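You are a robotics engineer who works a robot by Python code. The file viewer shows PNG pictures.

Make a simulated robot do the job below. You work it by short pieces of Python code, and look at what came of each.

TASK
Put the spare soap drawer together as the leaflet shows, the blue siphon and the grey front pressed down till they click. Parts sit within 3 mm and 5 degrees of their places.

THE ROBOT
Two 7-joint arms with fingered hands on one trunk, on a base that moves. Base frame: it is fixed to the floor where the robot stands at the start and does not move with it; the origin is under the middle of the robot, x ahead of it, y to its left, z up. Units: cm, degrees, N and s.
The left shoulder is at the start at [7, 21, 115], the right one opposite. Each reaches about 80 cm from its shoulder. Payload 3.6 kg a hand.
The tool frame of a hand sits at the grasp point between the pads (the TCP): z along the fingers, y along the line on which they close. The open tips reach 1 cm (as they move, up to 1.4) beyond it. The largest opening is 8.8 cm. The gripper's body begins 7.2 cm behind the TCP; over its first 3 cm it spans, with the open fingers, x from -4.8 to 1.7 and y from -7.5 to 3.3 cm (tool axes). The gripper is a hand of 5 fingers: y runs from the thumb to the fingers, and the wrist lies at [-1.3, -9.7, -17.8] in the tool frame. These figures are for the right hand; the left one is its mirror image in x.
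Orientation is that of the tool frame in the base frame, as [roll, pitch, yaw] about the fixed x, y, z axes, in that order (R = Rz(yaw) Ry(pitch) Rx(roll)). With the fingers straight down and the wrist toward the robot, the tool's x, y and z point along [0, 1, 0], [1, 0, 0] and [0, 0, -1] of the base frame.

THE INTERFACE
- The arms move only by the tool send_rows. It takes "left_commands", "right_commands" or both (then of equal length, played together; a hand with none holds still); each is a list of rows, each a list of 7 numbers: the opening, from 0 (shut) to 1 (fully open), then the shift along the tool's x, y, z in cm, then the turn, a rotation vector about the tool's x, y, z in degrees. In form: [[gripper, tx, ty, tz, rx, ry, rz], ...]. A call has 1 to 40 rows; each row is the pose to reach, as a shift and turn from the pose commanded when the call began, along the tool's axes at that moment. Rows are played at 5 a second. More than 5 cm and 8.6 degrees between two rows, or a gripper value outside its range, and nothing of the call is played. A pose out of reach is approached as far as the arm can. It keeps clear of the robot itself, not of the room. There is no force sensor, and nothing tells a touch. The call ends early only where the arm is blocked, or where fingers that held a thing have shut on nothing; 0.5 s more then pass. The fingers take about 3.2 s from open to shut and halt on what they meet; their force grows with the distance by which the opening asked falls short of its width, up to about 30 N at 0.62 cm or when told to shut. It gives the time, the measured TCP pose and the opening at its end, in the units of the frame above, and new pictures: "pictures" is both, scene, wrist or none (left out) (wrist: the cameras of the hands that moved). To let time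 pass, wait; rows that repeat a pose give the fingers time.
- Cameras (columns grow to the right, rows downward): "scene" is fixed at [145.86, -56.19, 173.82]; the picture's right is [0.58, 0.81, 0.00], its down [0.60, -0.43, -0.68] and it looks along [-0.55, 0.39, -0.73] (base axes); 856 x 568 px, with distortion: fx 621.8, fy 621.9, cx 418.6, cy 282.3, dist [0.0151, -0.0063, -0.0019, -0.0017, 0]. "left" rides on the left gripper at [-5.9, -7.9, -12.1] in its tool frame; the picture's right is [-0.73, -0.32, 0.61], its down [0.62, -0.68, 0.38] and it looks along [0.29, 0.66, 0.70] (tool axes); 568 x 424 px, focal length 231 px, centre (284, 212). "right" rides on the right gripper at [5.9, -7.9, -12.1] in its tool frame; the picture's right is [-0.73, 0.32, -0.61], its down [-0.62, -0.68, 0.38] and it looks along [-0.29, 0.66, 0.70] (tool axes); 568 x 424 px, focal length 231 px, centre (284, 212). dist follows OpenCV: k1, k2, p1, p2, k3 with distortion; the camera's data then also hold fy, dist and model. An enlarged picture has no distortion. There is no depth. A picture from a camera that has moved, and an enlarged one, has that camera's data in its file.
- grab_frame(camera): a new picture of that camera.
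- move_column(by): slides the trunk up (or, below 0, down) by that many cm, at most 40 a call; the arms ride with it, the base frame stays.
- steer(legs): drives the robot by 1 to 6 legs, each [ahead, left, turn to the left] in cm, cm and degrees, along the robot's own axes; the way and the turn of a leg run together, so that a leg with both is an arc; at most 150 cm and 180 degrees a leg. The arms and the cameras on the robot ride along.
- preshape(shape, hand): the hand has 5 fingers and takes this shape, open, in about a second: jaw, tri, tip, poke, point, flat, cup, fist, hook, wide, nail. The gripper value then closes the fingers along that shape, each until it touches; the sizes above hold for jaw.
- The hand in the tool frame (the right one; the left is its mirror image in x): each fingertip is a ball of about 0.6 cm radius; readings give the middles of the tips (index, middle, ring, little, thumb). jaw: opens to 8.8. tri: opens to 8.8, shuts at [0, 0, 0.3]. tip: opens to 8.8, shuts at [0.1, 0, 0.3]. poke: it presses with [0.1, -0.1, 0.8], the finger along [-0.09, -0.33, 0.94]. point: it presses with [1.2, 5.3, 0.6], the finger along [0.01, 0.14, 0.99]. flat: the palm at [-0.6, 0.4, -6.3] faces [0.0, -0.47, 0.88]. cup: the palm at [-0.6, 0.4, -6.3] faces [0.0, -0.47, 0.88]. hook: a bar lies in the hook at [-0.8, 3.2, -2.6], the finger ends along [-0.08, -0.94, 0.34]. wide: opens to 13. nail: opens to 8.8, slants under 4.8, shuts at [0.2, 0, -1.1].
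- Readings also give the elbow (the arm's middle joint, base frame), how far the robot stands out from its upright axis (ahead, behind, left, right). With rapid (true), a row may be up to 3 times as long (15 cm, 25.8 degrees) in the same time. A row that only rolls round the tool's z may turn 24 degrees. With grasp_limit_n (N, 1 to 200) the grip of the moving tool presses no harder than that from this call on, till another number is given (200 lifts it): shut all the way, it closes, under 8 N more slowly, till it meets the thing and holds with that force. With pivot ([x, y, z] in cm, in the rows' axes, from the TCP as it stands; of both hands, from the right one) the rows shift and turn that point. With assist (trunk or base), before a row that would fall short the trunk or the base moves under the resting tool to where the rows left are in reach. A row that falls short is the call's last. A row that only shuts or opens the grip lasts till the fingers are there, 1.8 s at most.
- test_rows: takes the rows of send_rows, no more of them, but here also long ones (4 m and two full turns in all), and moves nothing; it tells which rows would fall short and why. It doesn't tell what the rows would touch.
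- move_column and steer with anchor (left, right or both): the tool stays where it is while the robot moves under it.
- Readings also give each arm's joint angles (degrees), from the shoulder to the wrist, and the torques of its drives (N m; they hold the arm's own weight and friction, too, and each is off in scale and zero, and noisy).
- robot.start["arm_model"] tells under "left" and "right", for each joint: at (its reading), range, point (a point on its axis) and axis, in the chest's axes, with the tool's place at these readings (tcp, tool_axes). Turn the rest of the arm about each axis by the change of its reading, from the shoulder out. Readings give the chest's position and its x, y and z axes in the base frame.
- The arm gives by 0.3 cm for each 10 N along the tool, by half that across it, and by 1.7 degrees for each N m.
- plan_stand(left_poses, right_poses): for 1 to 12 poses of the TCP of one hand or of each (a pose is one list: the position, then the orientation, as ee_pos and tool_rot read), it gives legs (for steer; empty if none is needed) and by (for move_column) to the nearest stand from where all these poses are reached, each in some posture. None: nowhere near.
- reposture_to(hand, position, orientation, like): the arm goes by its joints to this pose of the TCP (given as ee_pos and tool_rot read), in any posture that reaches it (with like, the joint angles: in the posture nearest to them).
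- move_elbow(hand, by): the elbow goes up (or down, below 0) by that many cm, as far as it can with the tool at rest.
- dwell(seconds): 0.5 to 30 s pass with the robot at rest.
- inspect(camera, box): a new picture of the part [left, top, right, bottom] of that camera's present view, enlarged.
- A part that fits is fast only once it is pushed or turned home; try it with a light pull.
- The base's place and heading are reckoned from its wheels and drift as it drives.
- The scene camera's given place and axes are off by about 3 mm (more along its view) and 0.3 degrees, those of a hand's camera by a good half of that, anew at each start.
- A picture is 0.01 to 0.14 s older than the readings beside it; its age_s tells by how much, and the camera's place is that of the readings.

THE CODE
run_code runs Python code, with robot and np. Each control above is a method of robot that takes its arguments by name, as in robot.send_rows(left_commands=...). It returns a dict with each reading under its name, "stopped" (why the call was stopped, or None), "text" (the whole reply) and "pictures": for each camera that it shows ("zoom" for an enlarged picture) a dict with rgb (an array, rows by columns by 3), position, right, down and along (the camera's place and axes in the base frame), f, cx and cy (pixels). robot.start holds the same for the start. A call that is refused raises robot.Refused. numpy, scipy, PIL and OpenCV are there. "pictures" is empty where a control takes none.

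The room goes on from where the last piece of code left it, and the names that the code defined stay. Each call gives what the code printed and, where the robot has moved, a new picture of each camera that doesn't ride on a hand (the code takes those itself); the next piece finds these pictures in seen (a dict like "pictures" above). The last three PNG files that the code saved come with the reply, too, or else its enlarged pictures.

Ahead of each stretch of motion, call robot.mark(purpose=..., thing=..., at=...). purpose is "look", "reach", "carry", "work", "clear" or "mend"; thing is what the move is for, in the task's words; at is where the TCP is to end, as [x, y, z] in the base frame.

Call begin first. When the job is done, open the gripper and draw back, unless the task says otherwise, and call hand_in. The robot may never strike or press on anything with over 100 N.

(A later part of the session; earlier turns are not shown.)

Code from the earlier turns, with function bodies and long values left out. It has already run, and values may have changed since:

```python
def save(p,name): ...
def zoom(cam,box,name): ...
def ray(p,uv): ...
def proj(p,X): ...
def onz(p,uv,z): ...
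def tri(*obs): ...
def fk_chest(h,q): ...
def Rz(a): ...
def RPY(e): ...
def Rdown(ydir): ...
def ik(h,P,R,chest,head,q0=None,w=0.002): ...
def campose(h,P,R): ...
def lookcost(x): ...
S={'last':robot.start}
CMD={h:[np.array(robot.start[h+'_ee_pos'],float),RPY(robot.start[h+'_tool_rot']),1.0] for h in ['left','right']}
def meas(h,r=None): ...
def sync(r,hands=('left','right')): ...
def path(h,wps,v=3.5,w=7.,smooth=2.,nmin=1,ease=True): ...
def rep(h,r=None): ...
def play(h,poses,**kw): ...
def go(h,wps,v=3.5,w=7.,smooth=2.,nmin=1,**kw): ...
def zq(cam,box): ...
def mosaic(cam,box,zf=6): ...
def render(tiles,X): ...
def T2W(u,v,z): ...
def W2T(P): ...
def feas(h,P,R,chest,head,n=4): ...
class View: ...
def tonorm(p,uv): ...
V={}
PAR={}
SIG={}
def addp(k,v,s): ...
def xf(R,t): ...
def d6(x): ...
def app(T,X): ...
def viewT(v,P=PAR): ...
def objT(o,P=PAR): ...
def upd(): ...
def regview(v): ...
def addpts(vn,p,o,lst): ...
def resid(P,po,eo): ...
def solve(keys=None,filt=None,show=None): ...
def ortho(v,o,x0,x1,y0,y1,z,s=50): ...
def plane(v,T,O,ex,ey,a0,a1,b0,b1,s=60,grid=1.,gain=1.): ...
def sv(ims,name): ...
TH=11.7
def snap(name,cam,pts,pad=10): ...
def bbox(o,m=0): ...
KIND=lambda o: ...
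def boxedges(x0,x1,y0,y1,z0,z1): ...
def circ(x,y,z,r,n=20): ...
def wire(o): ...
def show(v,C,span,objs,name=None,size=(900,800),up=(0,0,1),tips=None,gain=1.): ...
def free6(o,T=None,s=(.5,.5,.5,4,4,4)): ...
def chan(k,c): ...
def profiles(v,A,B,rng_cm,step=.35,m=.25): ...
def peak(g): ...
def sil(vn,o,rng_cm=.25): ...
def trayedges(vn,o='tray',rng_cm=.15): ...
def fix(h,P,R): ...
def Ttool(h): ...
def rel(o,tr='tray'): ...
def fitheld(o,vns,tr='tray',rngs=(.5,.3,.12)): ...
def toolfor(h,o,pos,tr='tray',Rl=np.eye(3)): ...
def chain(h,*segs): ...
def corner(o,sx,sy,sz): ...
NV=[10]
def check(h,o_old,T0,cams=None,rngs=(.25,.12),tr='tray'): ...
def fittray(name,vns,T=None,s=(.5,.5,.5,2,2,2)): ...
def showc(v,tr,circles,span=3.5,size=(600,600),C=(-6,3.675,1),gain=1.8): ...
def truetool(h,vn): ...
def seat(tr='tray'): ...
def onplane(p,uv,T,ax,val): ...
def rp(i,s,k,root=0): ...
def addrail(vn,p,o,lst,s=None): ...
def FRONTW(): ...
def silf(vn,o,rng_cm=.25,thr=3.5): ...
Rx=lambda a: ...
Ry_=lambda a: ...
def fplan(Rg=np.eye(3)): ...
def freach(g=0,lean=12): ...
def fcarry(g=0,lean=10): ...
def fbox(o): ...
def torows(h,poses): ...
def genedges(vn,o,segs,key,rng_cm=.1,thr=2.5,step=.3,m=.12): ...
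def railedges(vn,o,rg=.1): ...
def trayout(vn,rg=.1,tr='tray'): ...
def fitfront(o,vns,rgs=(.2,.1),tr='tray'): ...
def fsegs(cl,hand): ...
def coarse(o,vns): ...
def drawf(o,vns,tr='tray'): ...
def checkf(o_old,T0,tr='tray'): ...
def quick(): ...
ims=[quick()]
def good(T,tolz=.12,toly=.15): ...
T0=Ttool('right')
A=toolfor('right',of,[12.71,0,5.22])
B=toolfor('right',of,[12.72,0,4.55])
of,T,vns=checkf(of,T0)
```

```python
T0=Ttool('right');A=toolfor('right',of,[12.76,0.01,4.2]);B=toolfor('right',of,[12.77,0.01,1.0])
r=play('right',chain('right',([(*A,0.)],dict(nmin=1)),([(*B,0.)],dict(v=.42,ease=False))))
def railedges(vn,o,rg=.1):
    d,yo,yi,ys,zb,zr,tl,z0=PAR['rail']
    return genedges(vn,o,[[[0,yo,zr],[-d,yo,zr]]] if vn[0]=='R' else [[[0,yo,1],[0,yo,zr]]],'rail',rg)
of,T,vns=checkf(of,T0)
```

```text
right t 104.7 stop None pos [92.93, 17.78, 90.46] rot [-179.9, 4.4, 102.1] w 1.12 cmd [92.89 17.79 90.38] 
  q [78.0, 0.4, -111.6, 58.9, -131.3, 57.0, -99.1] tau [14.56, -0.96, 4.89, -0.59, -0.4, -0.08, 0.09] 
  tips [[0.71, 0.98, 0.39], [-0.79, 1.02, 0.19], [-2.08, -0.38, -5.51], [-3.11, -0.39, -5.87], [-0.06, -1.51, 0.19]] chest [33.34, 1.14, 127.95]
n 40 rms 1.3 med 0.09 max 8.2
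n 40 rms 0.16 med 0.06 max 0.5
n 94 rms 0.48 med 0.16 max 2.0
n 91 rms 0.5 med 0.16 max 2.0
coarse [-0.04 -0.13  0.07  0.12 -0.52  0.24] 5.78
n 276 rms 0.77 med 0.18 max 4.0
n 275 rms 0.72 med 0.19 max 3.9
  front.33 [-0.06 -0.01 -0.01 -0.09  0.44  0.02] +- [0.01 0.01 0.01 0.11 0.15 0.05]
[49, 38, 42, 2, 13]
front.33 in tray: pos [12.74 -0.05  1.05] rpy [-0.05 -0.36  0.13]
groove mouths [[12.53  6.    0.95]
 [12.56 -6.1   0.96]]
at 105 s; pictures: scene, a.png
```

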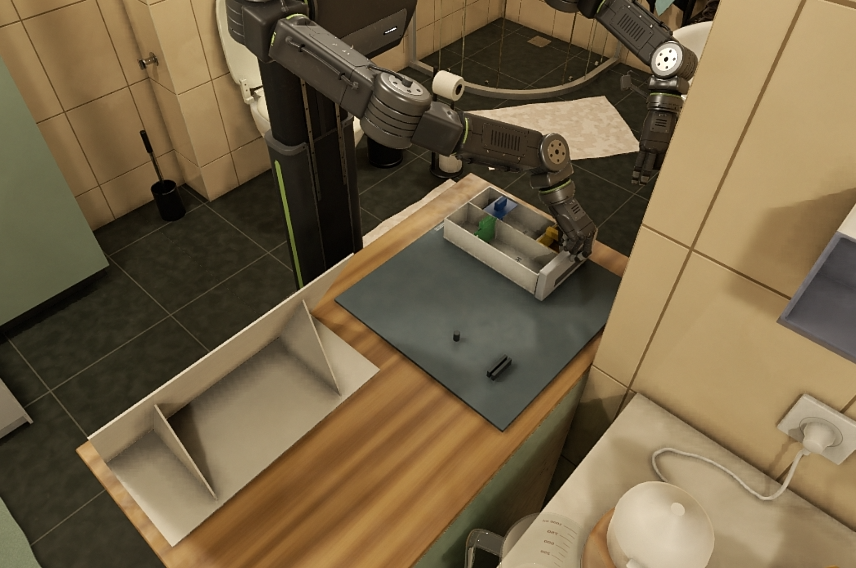

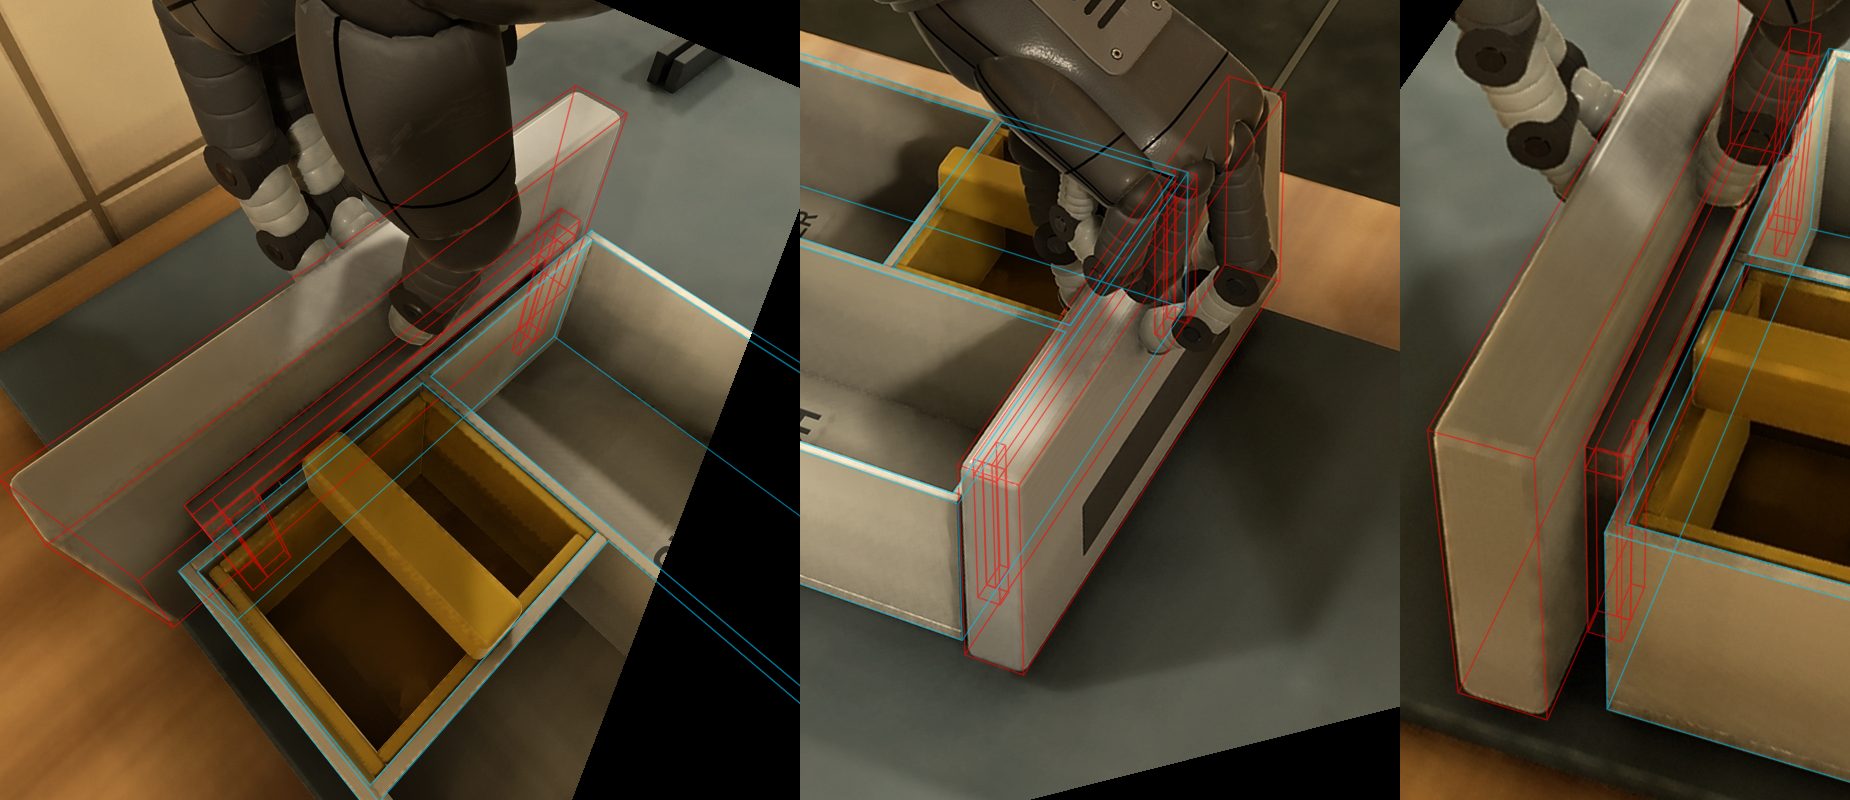

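```python
P,R,_=CMD['right'];T0=Ttool('right');Pf=P.copy()
robot.mark(purpose='work',thing='grey front',at=(P+[0,0,-.8]).tolist())
r=play('right',path('right',[(P+[0,0,-1.45],R,0.)],v=.22,ease=False),grasp_limit_n=21)
NV[0]+=1;pts=np.r_[fbox(of),bbox('tray',1)];vns=['R34','S34','L34']
for vn,c in zip(vns,['right','scene','left']):
    snap(vn,c,pts,20)
    if c!='scene': addp('v_'+vn,PAR['v_'+vn[0]+'33'],[.08]*6)
upd();fittray('tray.34',vns)
free6('front.34',Ttool('right')@np.linalg.inv(T0)@objT(of));of='front.34';coarse(of,vns);T=fitfront(of,vns,(.15,.1),'tray.34');drawf(of,vns,'tray.34')
```

```text
right t 106.3 stop None pos [92.94, 17.82, 89.47] rot [-180.0, 4.6, 102.3] w 1.16 cmd [92.89 17.79 88.93] 
  q [76.6, -0.8, -111.9, 55.9, -131.4, 55.4, -99.9] tau [7.54, -0.27, 2.01, -0.08, 0.63, 0.17, -0.01] 
  tips [[0.72, 0.99, 0.27], [-1.1, 0.88, 0.18], [-2.08, -0.38, -5.51], [-3.11, -0.39, -5.87], [-0.19, -1.47, 0.19]] chest [33.17, 1.0, 128.02]
n 254 rms 0.69 med 0.17 max 7.8
n 237 rms 0.27 med 0.14 max 2.0
n 238 rms 0.26 med 0.14 max 2.1
  tray.34 [ 0.02 -0.05  0.08 -0.05  0.02  0.11] +- [0.03 0.04 0.04 0.07 0.06 0.06]
[13, 148, 77]
coarse [ 0.07 -0.02  0.22  0.2   0.6  -0.71] 6.49
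n 376 rms 0.7 med 0.18 max 6.8
n 381 rms 0.6 med 0.19 max 4.1
  front.34 [-0.08  0.07  0.07 -0.17  0.09 -0.01] +- [0.02 0.02 0.02 0.11 0.18 0.06]
[51, 39, 38, 2, 13]
front.34 in tray: pos [12.68  0.08  0.3 ] rpy [-0.17  0.2  -0.5 ]
groove mouths [[12.53  6.13  0.18]
 [12.43 -5.97  0.22]]
at 106 s; pictures: scene, a.png
```

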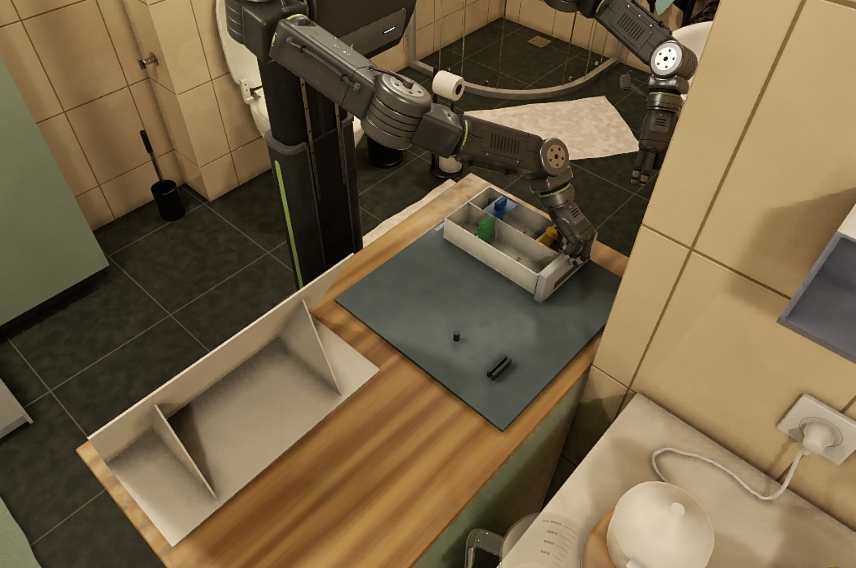

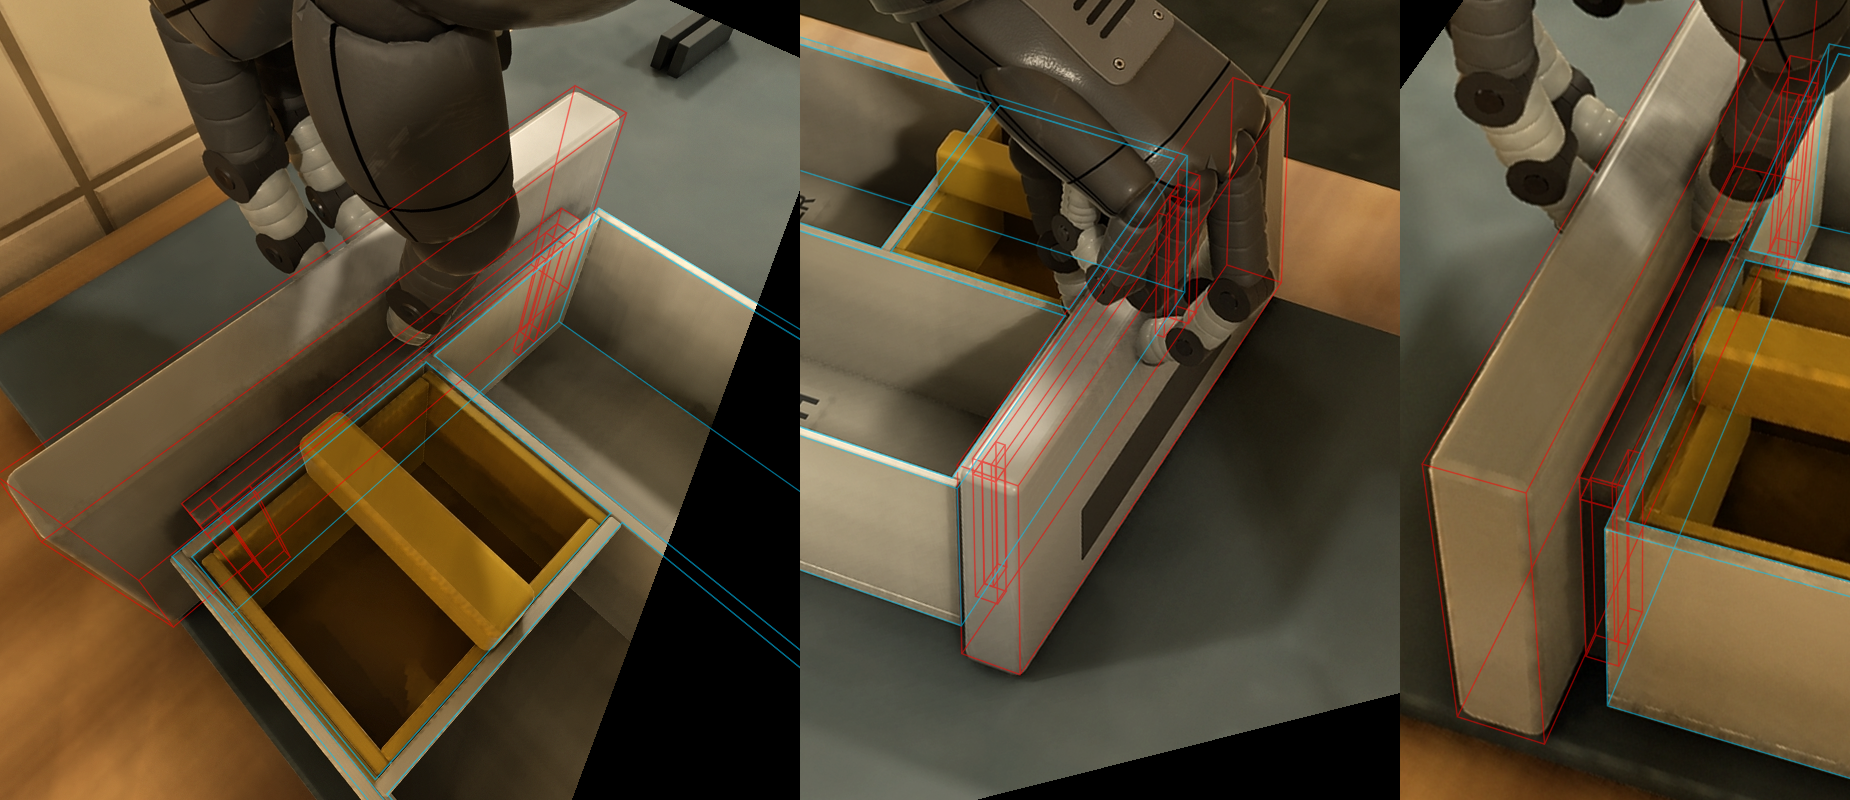

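```python
def checkboth(T0,tr_prev):
    global of,vns
    NV[0]+=1;n=NV[0];pts=np.r_[fbox(of),bbox('tray',1)];vns=['R%d'%n,'S%d'%n,'L%d'%n];tr='tray.%d'%n
    for vn,c in zip(vns,['right','scene','left']):
        snap(vn,c,pts,20)
        if c!='scene': addp('v_'+vn,PAR['v_'+vn[0]+'33'],[.08]*6)
    # the left hand has not moved: keep its camera where it was solved
    v=V[vns[2]];v.P0,v.R0=V['L33'].P0,V['L33'].R0;SIG['v_'+vns[2]][:]=.02
    upd();fittray(tr,vns,objT(tr_prev))
    free6('front.%d'%n,Ttool('right')@np.linalg.inv(T0)@objT(of));of='front.%d'%n;coarse(of,vns);T=fitfront(of,vns,(.15,.1),tr);drawf(of,vns,tr);rel(of,'tray')
    print('tray corner heights',[float((app(objT(tr),[x,y,0])[2]-PAR['mat'][0]).round(2)) for x in(-12,12) for y in(-7.5,7.5)]);return tr
T0=Ttool('right')
r=play('right',path('right',[(Pf+[0,0,-1.85],R,0.)],nmin=3))
tr=checkboth(T0,'tray')
C=app(objT('tray'),[13,-8,3.5]);C2=app(objT('tray'),[12.5,7,5])
sv([V[k].virt(C,7,(500,650))['rgb'] for k in['S33','S34','S35']],'b.png');sv([show(V[k],C2,5,[],size=(500,650),gain=1.7)['ov'] for k in['L33','L34','L35']],'c.png')
```

```text
right t 107.5 stop None pos [92.95, 17.76, 89.31] rot [180.0, 4.5, 102.3] w 1.16 cmd [92.89 17.79 88.53] 
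  q [76.3, -1.0, -111.9, 55.4, -131.4, 55.2, -100.0] tau [4.52, 0.89, 0.38, 1.02, 1.03, -0.03, -0.07] 
  tips [[0.84, 0.9, 0.3], [-0.93, 0.97, 0.26], [-2.08, -0.38, -5.51], [-3.11, -0.39, -5.87], [-0.19, -1.47, 0.19]] chest [32.7, 1.0, 128.03]
n 233 rms 0.49 med 0.17 max 3.6
n 234 rms 0.29 med 0.15 max 2.1
n 234 rms 0.29 med 0.14 max 2.1
  tray.35 [-0.04  0.04 -0.01  0.07  0.04  0.13] +- [0.01 0.02 0.02 0.06 0.05 0.05]
[13, 152, 69]
coarse [-0.06  0.04  0.14  0.28 -1.72  0.05] 7.31
n 352 rms 0.59 med 0.21 max 3.6
n 377 rms 0.7 med 0.2 max 4.2
  front.35 [-0.16  0.08 -0.03 -0.2   1.69 -0.16] +- [0.02 0.02 0.02 0.1  0.18 0.06]
[48, 42, 38, 2, 13]
front.35 in tray: pos [12.71  0.09  0.31] rpy [-0.11  0.15 -0.62]
groove mouths [[12.58  6.14  0.2 ]
 [12.45 -5.96  0.22]]
front.35 in tray: pos [12.67  0.15  0.29] rpy [-0.04  0.19 -0.49]
tray corner heights [-0.01, 0.01, -0.03, -0.01]
at 107 s; pictures: scene, a.png, b.png, c.png
```

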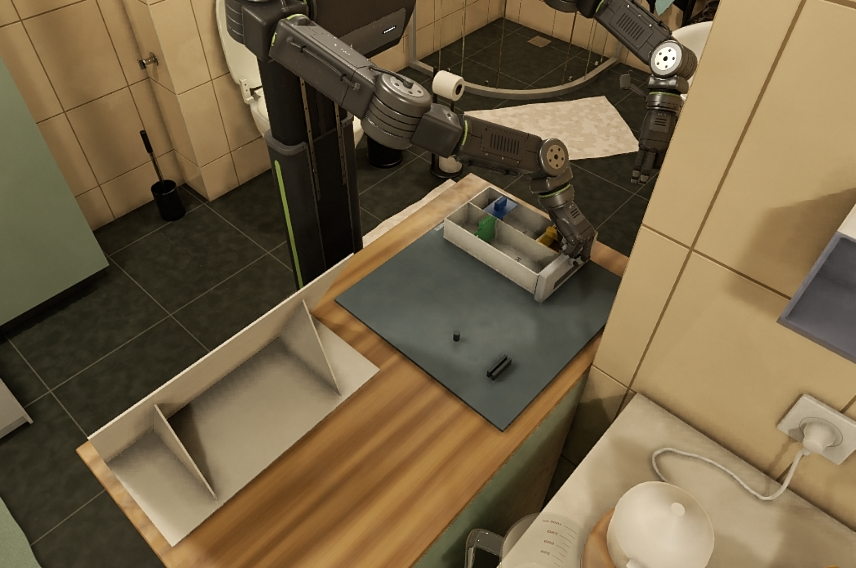

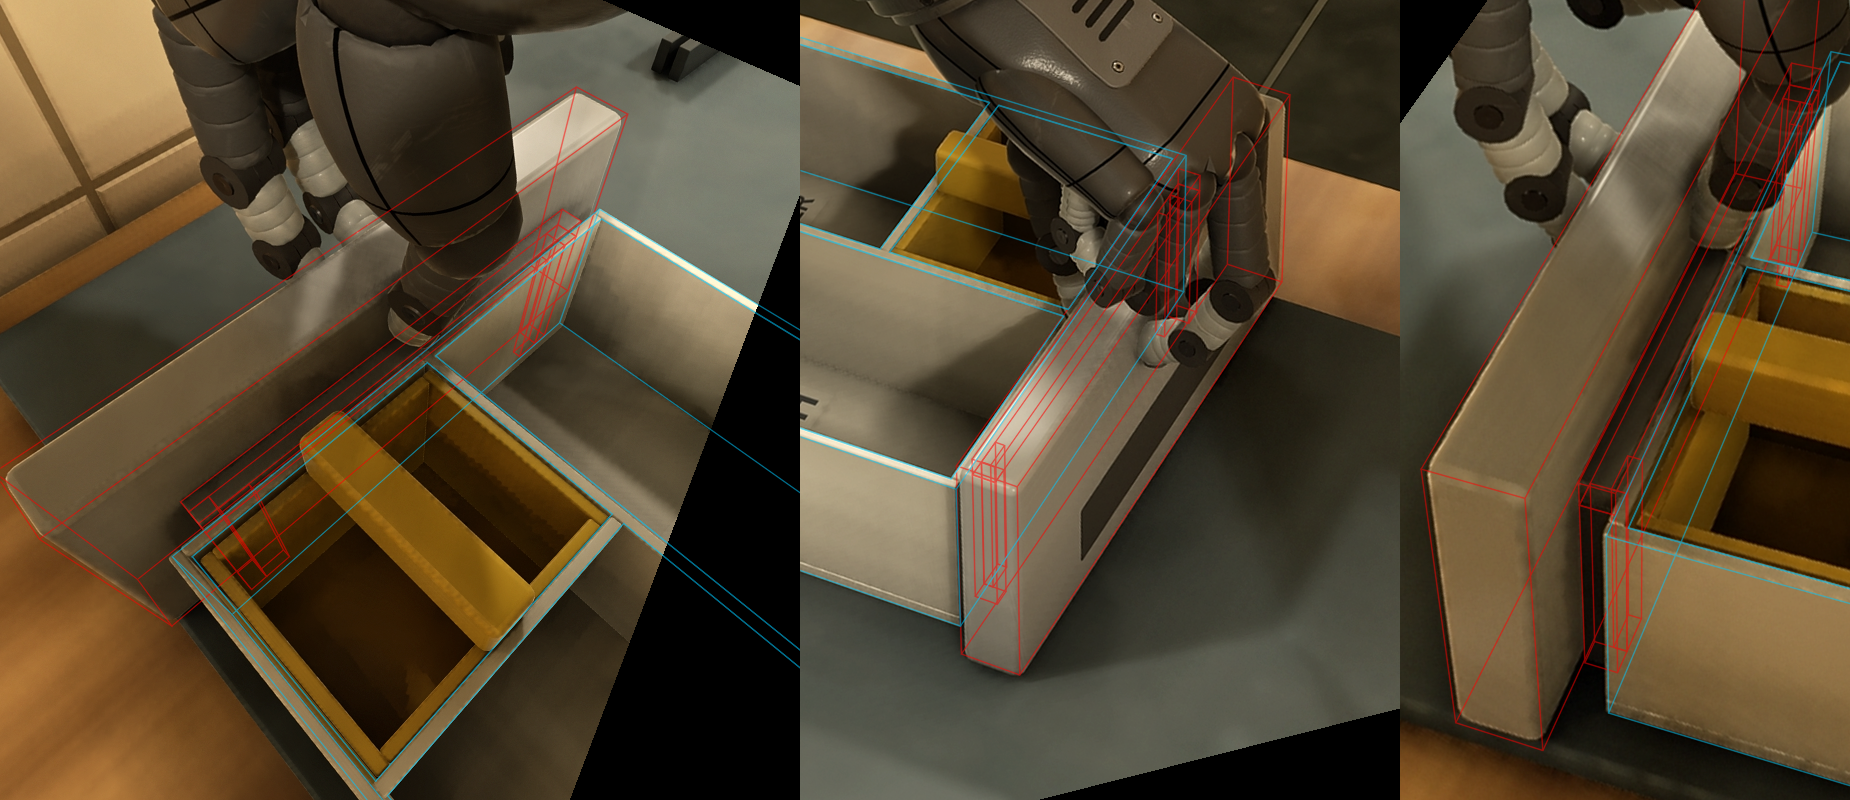

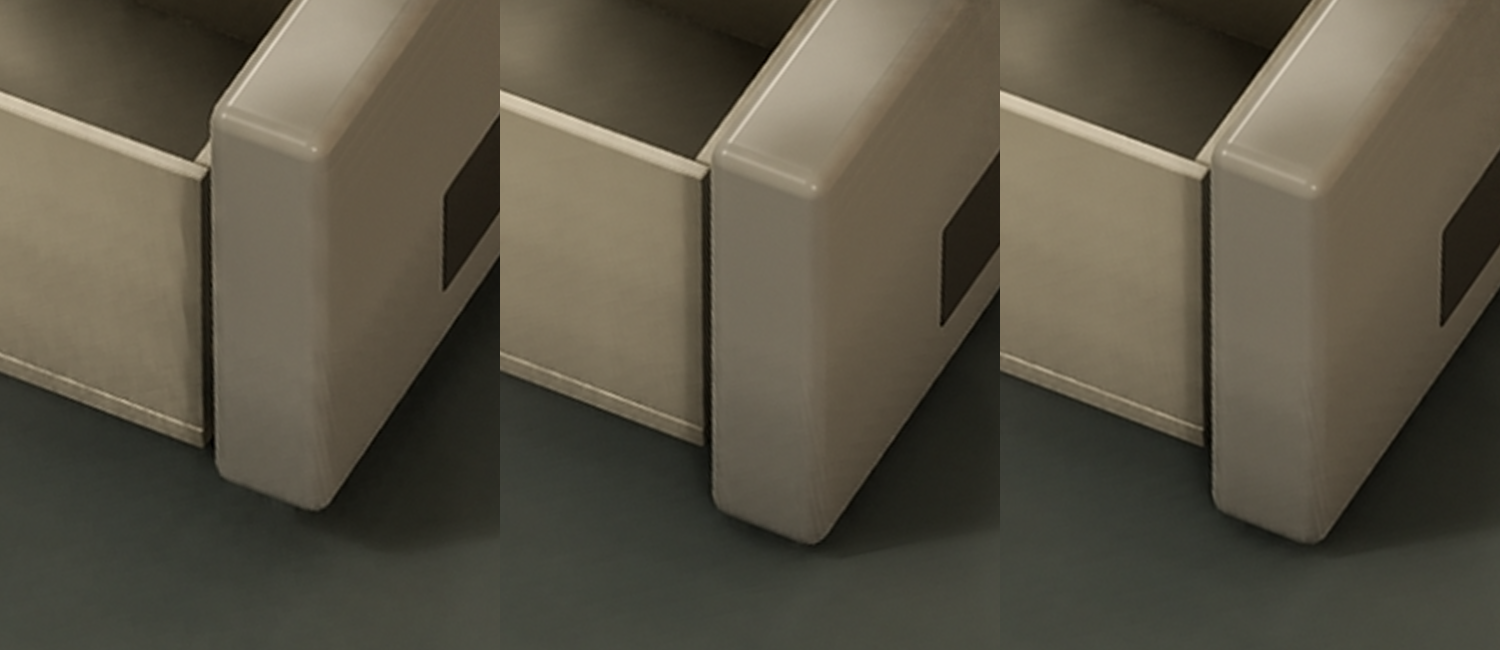

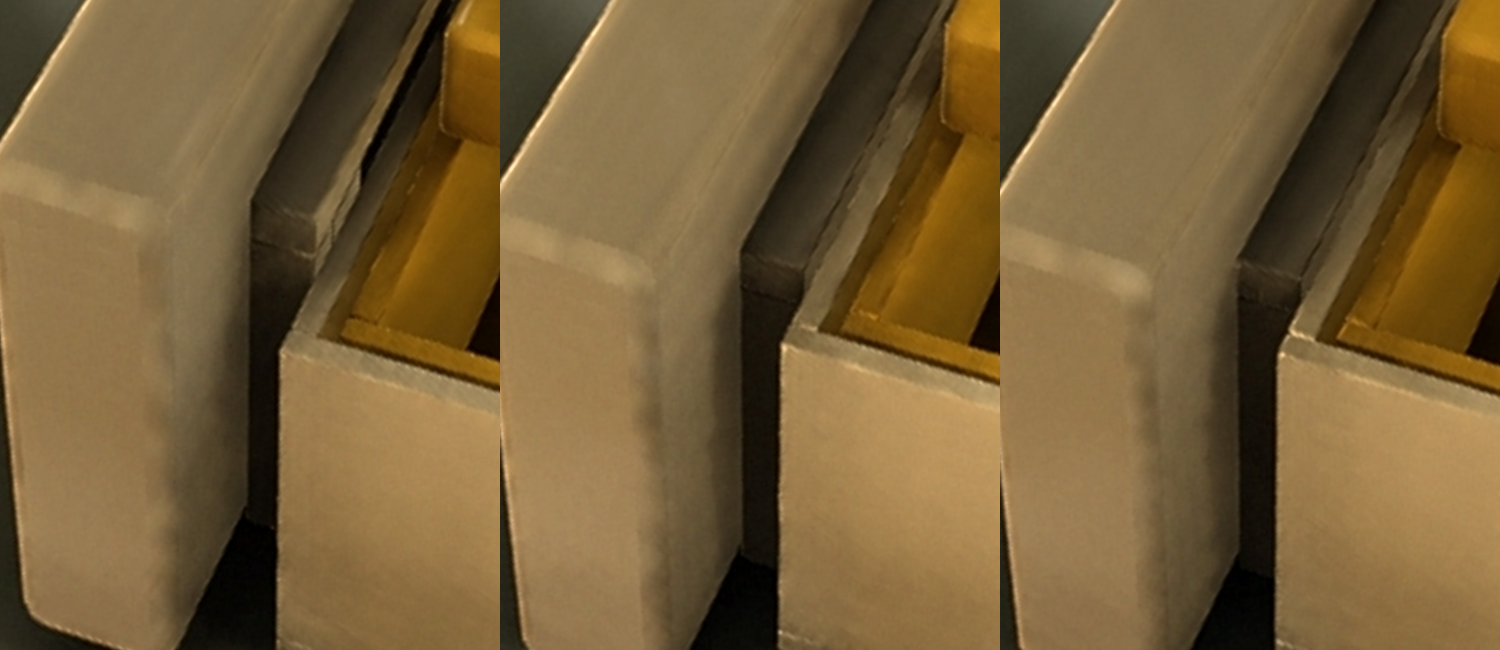

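```python
T0=Ttool('right')
r=play('right',path('right',[(Pf+[0,0,-.38],R,0.)],nmin=5))
T0[2,3]+=.3
tr=checkboth(T0,tr)
sv([V[k].virt(C,7,(500,650))['rgb'] for k in['S35','S36']],'b.png');sv([show(V[k],C2,5,[],size=(500,650),gain=1.7)['ov'] for k in['L35','L36']],'c.png')
```

```text
right t 108.9 stop None pos [92.91, 17.7, 90.01] rot [-179.8, 4.6, 102.3] w 1.09 cmd [92.89 17.79 90.  ] 
  q [77.4, 0.0, -111.9, 58.0, -131.4, 56.4, -99.3] tau [17.04, -0.28, 5.94, -0.98, -0.72, -0.05, 0.11] 
  tips [[0.66, 1.03, 0.34], [-0.71, 1.01, 0.29], [-2.08, -0.38, -5.51], [-3.11, -0.39, -5.87], [0.02, -1.58, 0.19]] chest [33.24, 1.08, 128.0]
n 233 rms 0.27 med 0.15 max 2.2
n 234 rms 0.26 med 0.14 max 2.0
n 234 rms 0.26 med 0.14 max 2.0
  tray.36 [ 0.06 -0.02  0.16 -0.03 -0.84 -0.14] +- [0.02 0.02 0.02 0.05 0.05 0.05]
[17, 148, 69]
coarse [ 0.07 -0.09 -0.15  0.33 -1.15  0.08] 6.08
n 373 rms 0.63 med 0.17 max 5.3
n 374 rms 0.53 med 0.16 max 4.0
  front.36 [-0.05  0.02  0.08 -0.18  0.01 -0.03] +- [0.02 0.02 0.02 0.11 0.17 0.05]
[49, 38, 38, 2, 13]
front.36 in tray: pos [12.73  0.05  0.27] rpy [-0.04  0.04 -0.46]
groove mouths [[12.58  6.1   0.17]
 [12.48 -6.    0.18]]
front.36 in tray: pos [12.74  0.06  0.6 ] rpy [ 0.01 -0.75 -0.47]
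tray corner heights [-0.02, -0.01, 0.31, 0.32]
at 109 s; pictures: scene, a.png, b.png, c.png
```

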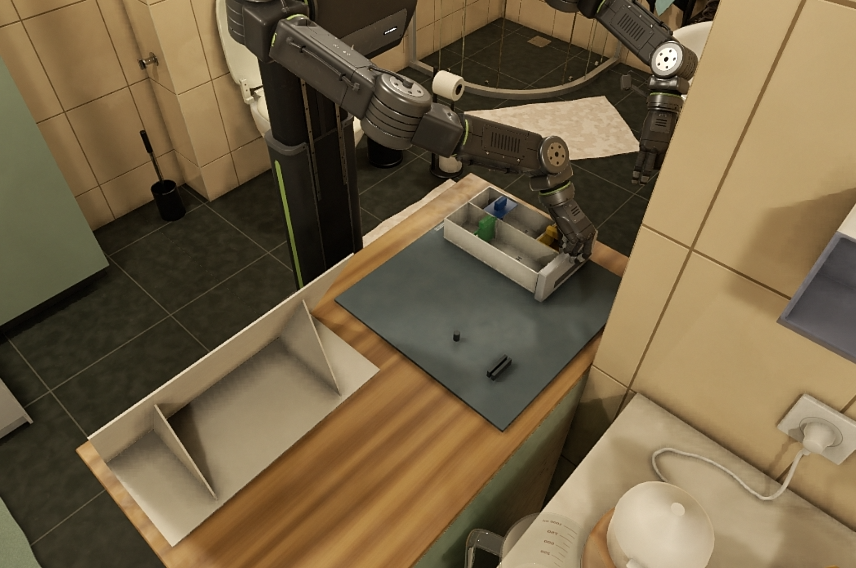

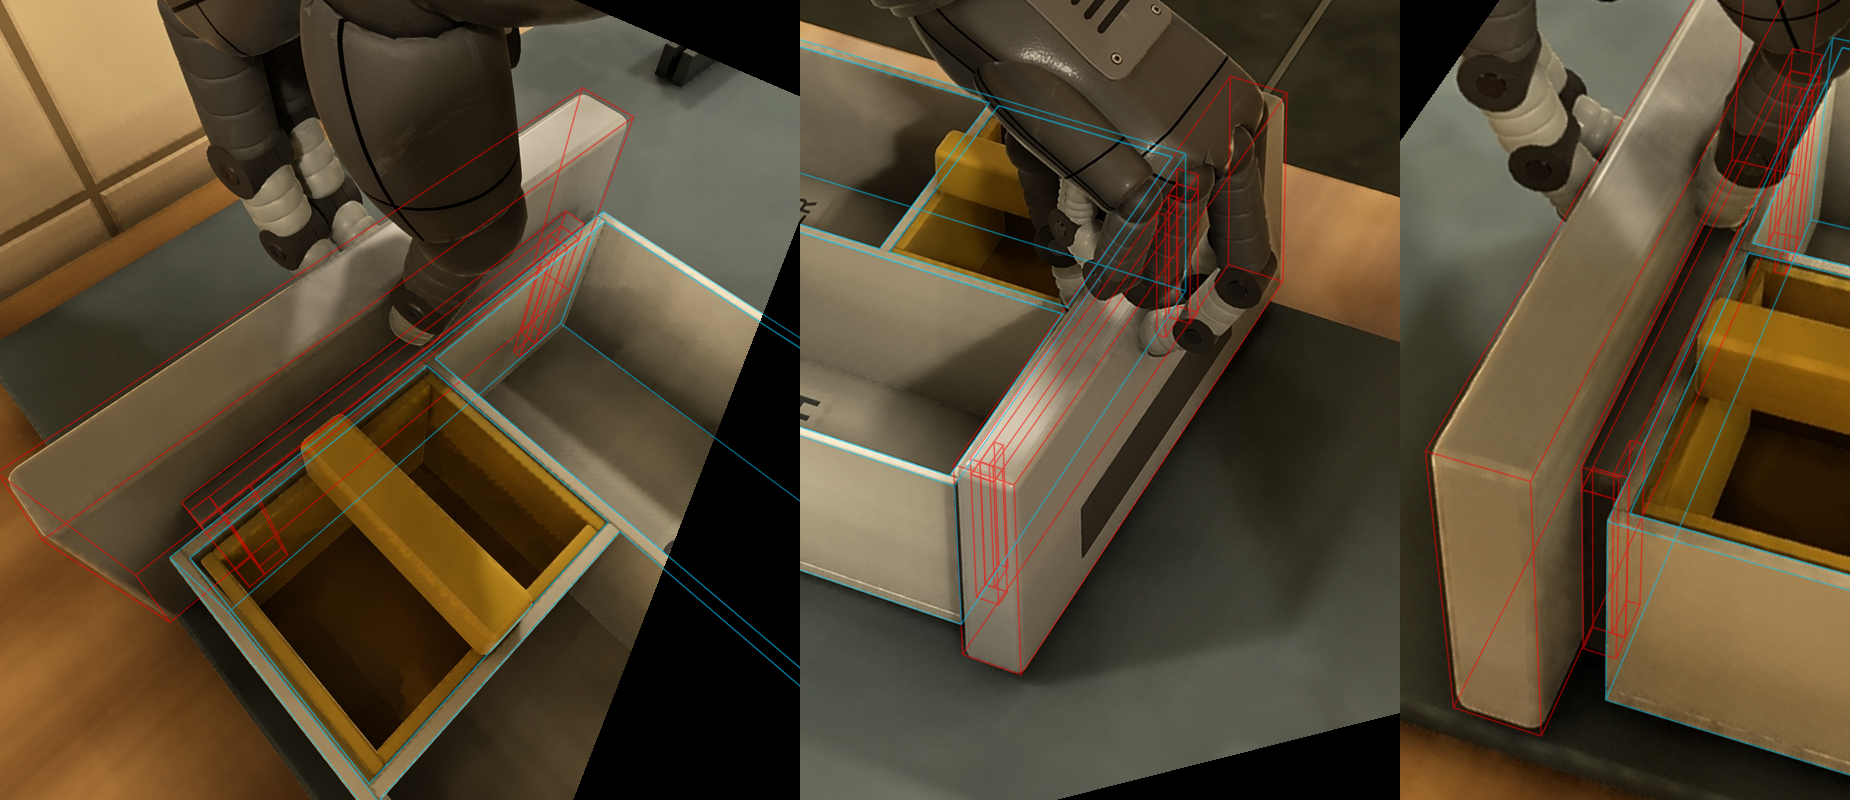

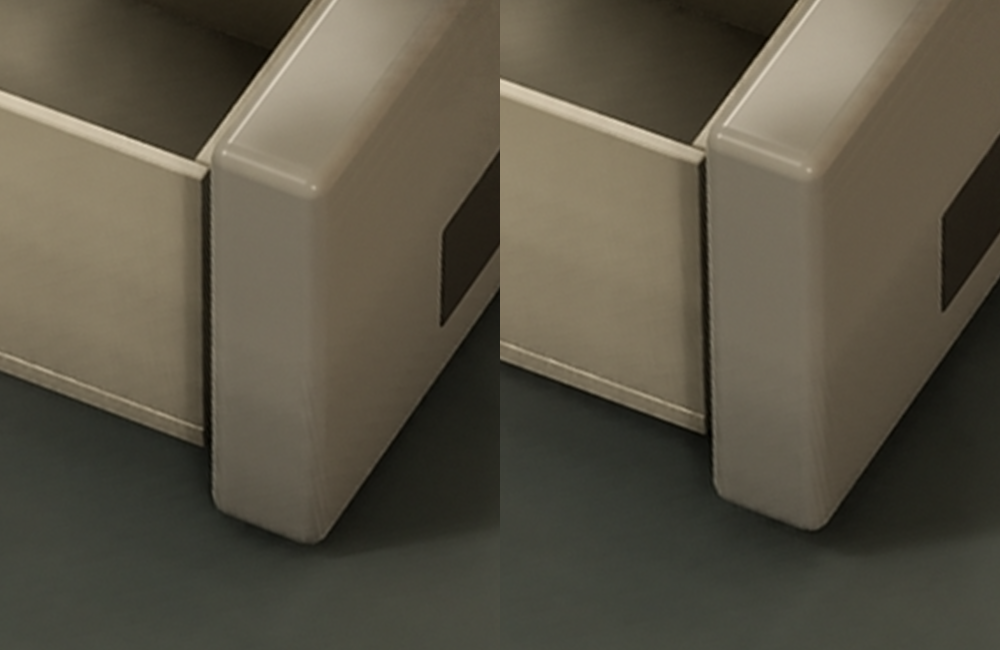

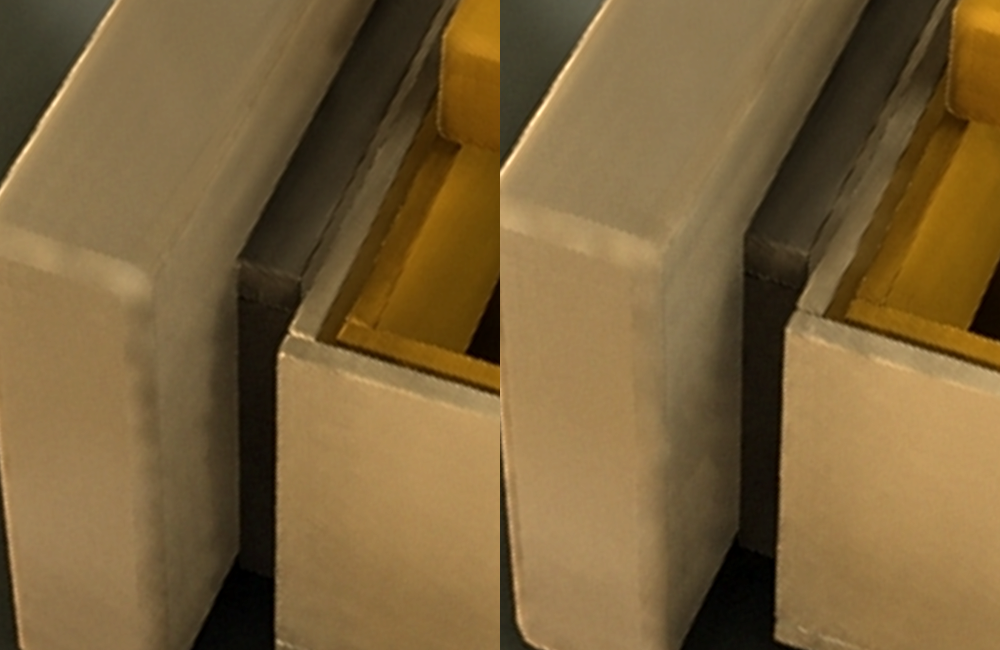

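```python
P2=Pf+[0,0,-.76];We=T2W(82,-8,109)
robot.mark(purpose='clear',thing='grey front',at=We.tolist())
r=play('right',[(Pf+[0,0,-.6],R,0.),(P2,R,0.),(P2,R,.4)])
ps=path('right',[(P2+[0,0,6],R,.42),(We,Rdown(TH),1.)],v=2.4,smooth=3)
t=robot.test_rows(right_commands=torows('right',ps))['text'];print(t,len(ps))
if t.startswith('every'): r=play('right',ps)
pts=np.r_[fbox(of),bbox('tray',1)];vns=['R37','S37','L37']
for vn,c in zip(vns,['right','scene','left']):
    snap(vn,c,pts,12)
    if c!='scene': addp('v_'+vn,PAR['v_'+vn[0]+'33'],[.15]*6)
upd();fittray('tray.37',vns);seat('tray.37');free6('front.n',objT('tray.37')@xf(np.eye(3),[12.75,0,.27]))
ob=['green.n','blue.n','yellow.n','front.n'];C=app(objT('tray'),[2,0,4])
show(V['S37'],C,34,ob,'a.png',size=(1400,950));show(V['R37'],C,26,ob,'b.png',size=(1000,1200),up=(1,.2,0));show(V['L37'],C,34,ob,'c.png',size=(1200,900));
```

```text
right t 111.1 stop None pos [92.8, 17.69, 89.52] rot [-179.9, 4.5, 102.4] w 3.47 cmd [92.89 17.79 89.62] 
  q [77.0, -0.3, -112.0, 57.2, -131.4, 56.0, -99.5] tau [14.27, -0.71, 4.84, -0.71, -0.27, -0.11, 0.03] 
  tips [[0.7, 2.27, 0.29], [-0.68, 2.3, 0.3], [-2.14, -0.63, -4.71], [-3.23, -0.73, -5.42], [-0.01, -2.37, 0.24]] chest [33.21, 1.06, 128.0]
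every row is in reach
right fingertips at the last pose, as now bent (base frame): [[84.1, 9.9, 108.7], [84.3, 8.5, 108.7], [81.8, 6.6, 113.8], [81.9, 5.6, 114.4], [79.6, 8.3, 108.7]] 13
right t 114.3 stop None pos [81.86, 8.79, 109.05] rot [-179.8, 0.1, 101.6] w 8.7 cmd [ 81.92   8.79 109.  ] 
  q [112.0, 24.0, -115.9, 116.1, -117.9, 69.7, -78.4] tau [12.27, 1.21, 5.66, -1.75, -0.23, 0.08, 0.09] 
  tips [[0.72, 4.79, 0.24], [-0.68, 4.97, 0.32], [-2.17, -0.58, -4.61], [-3.08, -0.66, -5.32], [0.01, -4.99, 0.1]] chest [33.17, 0.95, 127.97]
n 400 rms 0.48 med 0.2 max 3.7
n 411 rms 0.44 med 0.18 max 3.0
n 413 rms 0.41 med 0.18 max 2.3
  tray.37 [ 0.07 -0.06  0.04 -0.03  0.06 -0.07] +- [0.04 0.06 0.06 0.07 0.06 0.06]
[130, 178, 105]
at 114 s; pictures: scene, a.png, b.png, c.png
```

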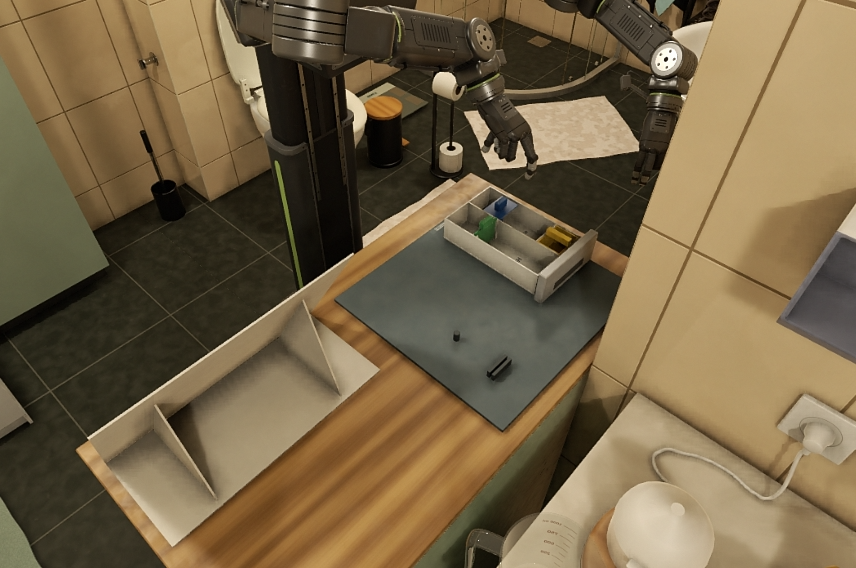

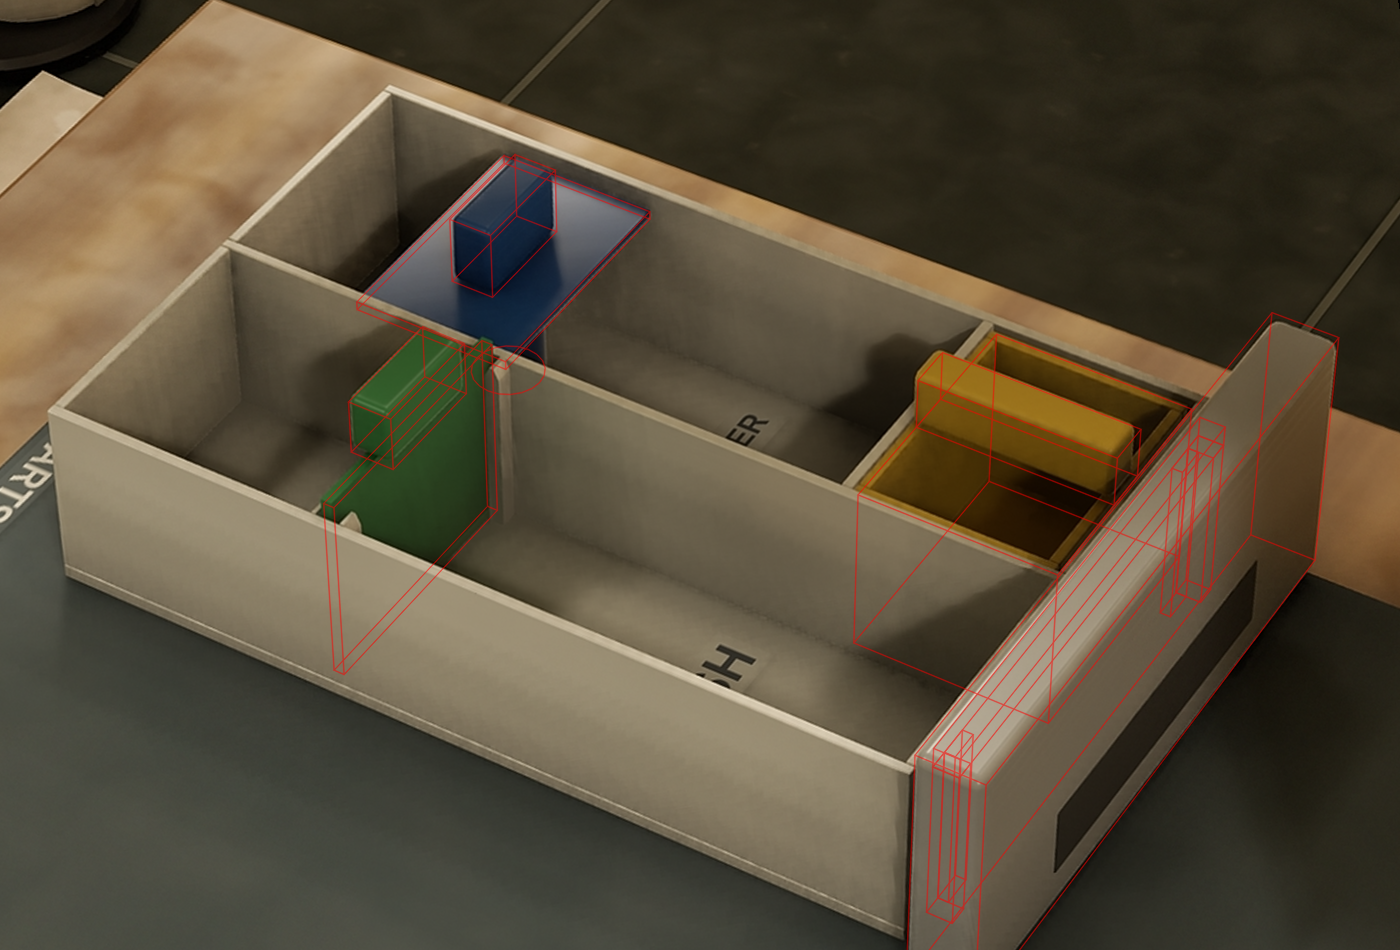

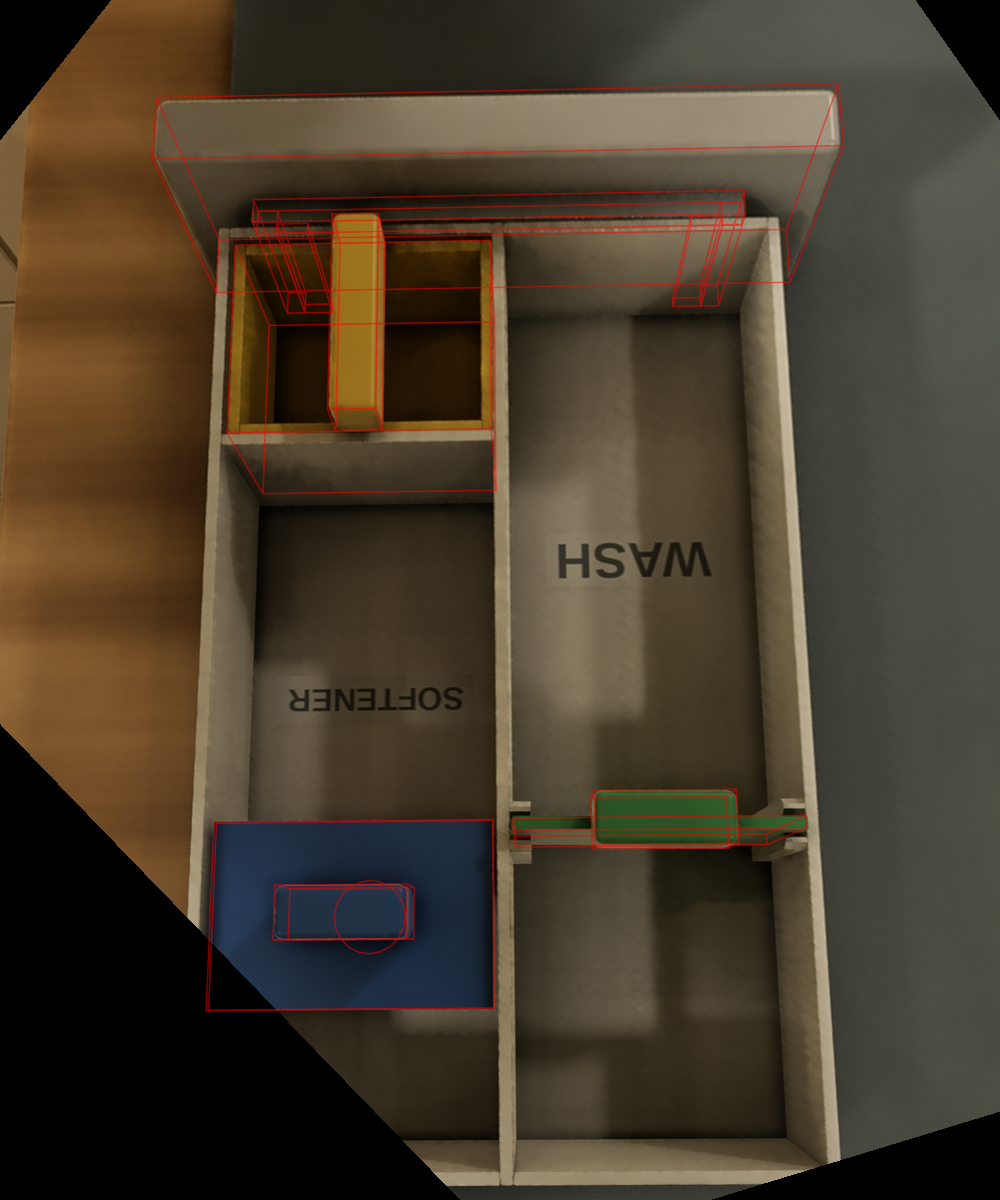

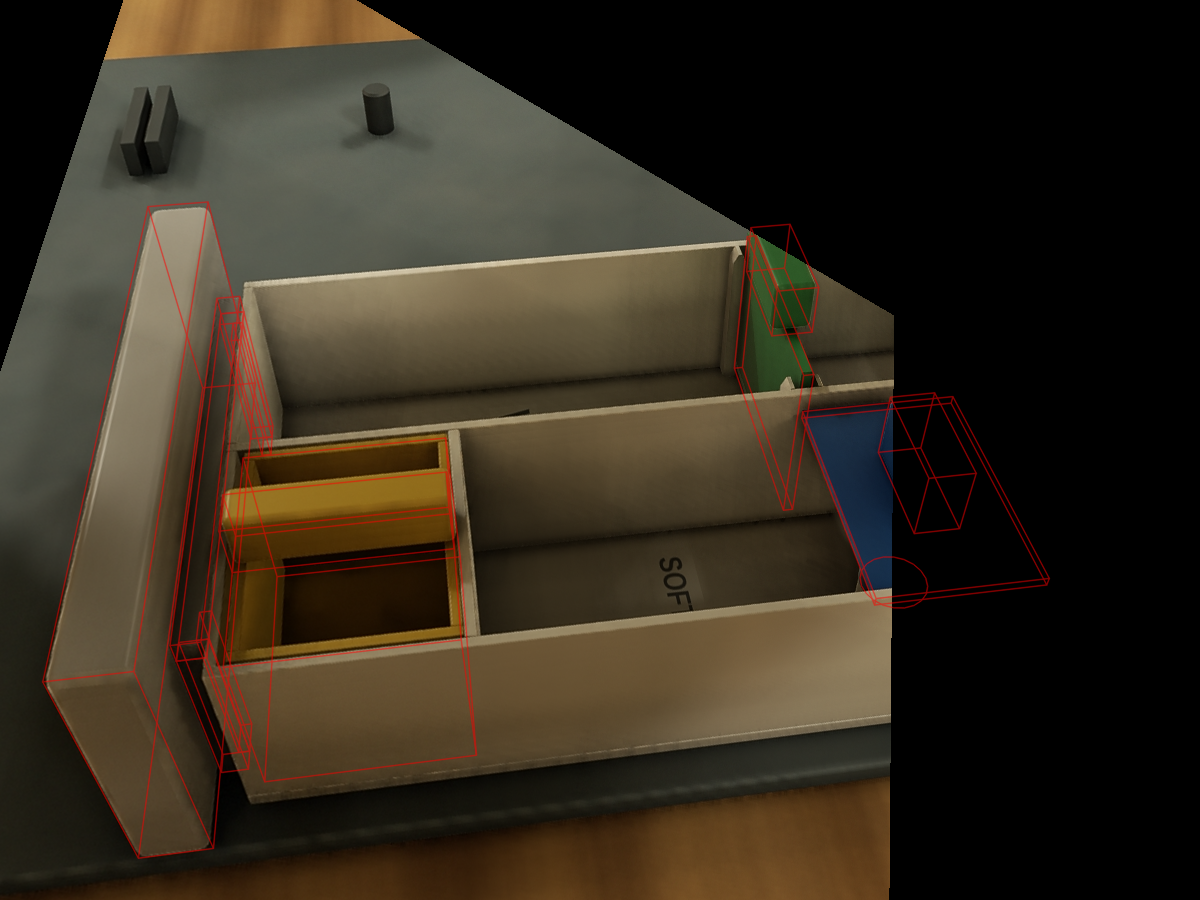

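Request:
hand_in()

```text
Handed in.
```

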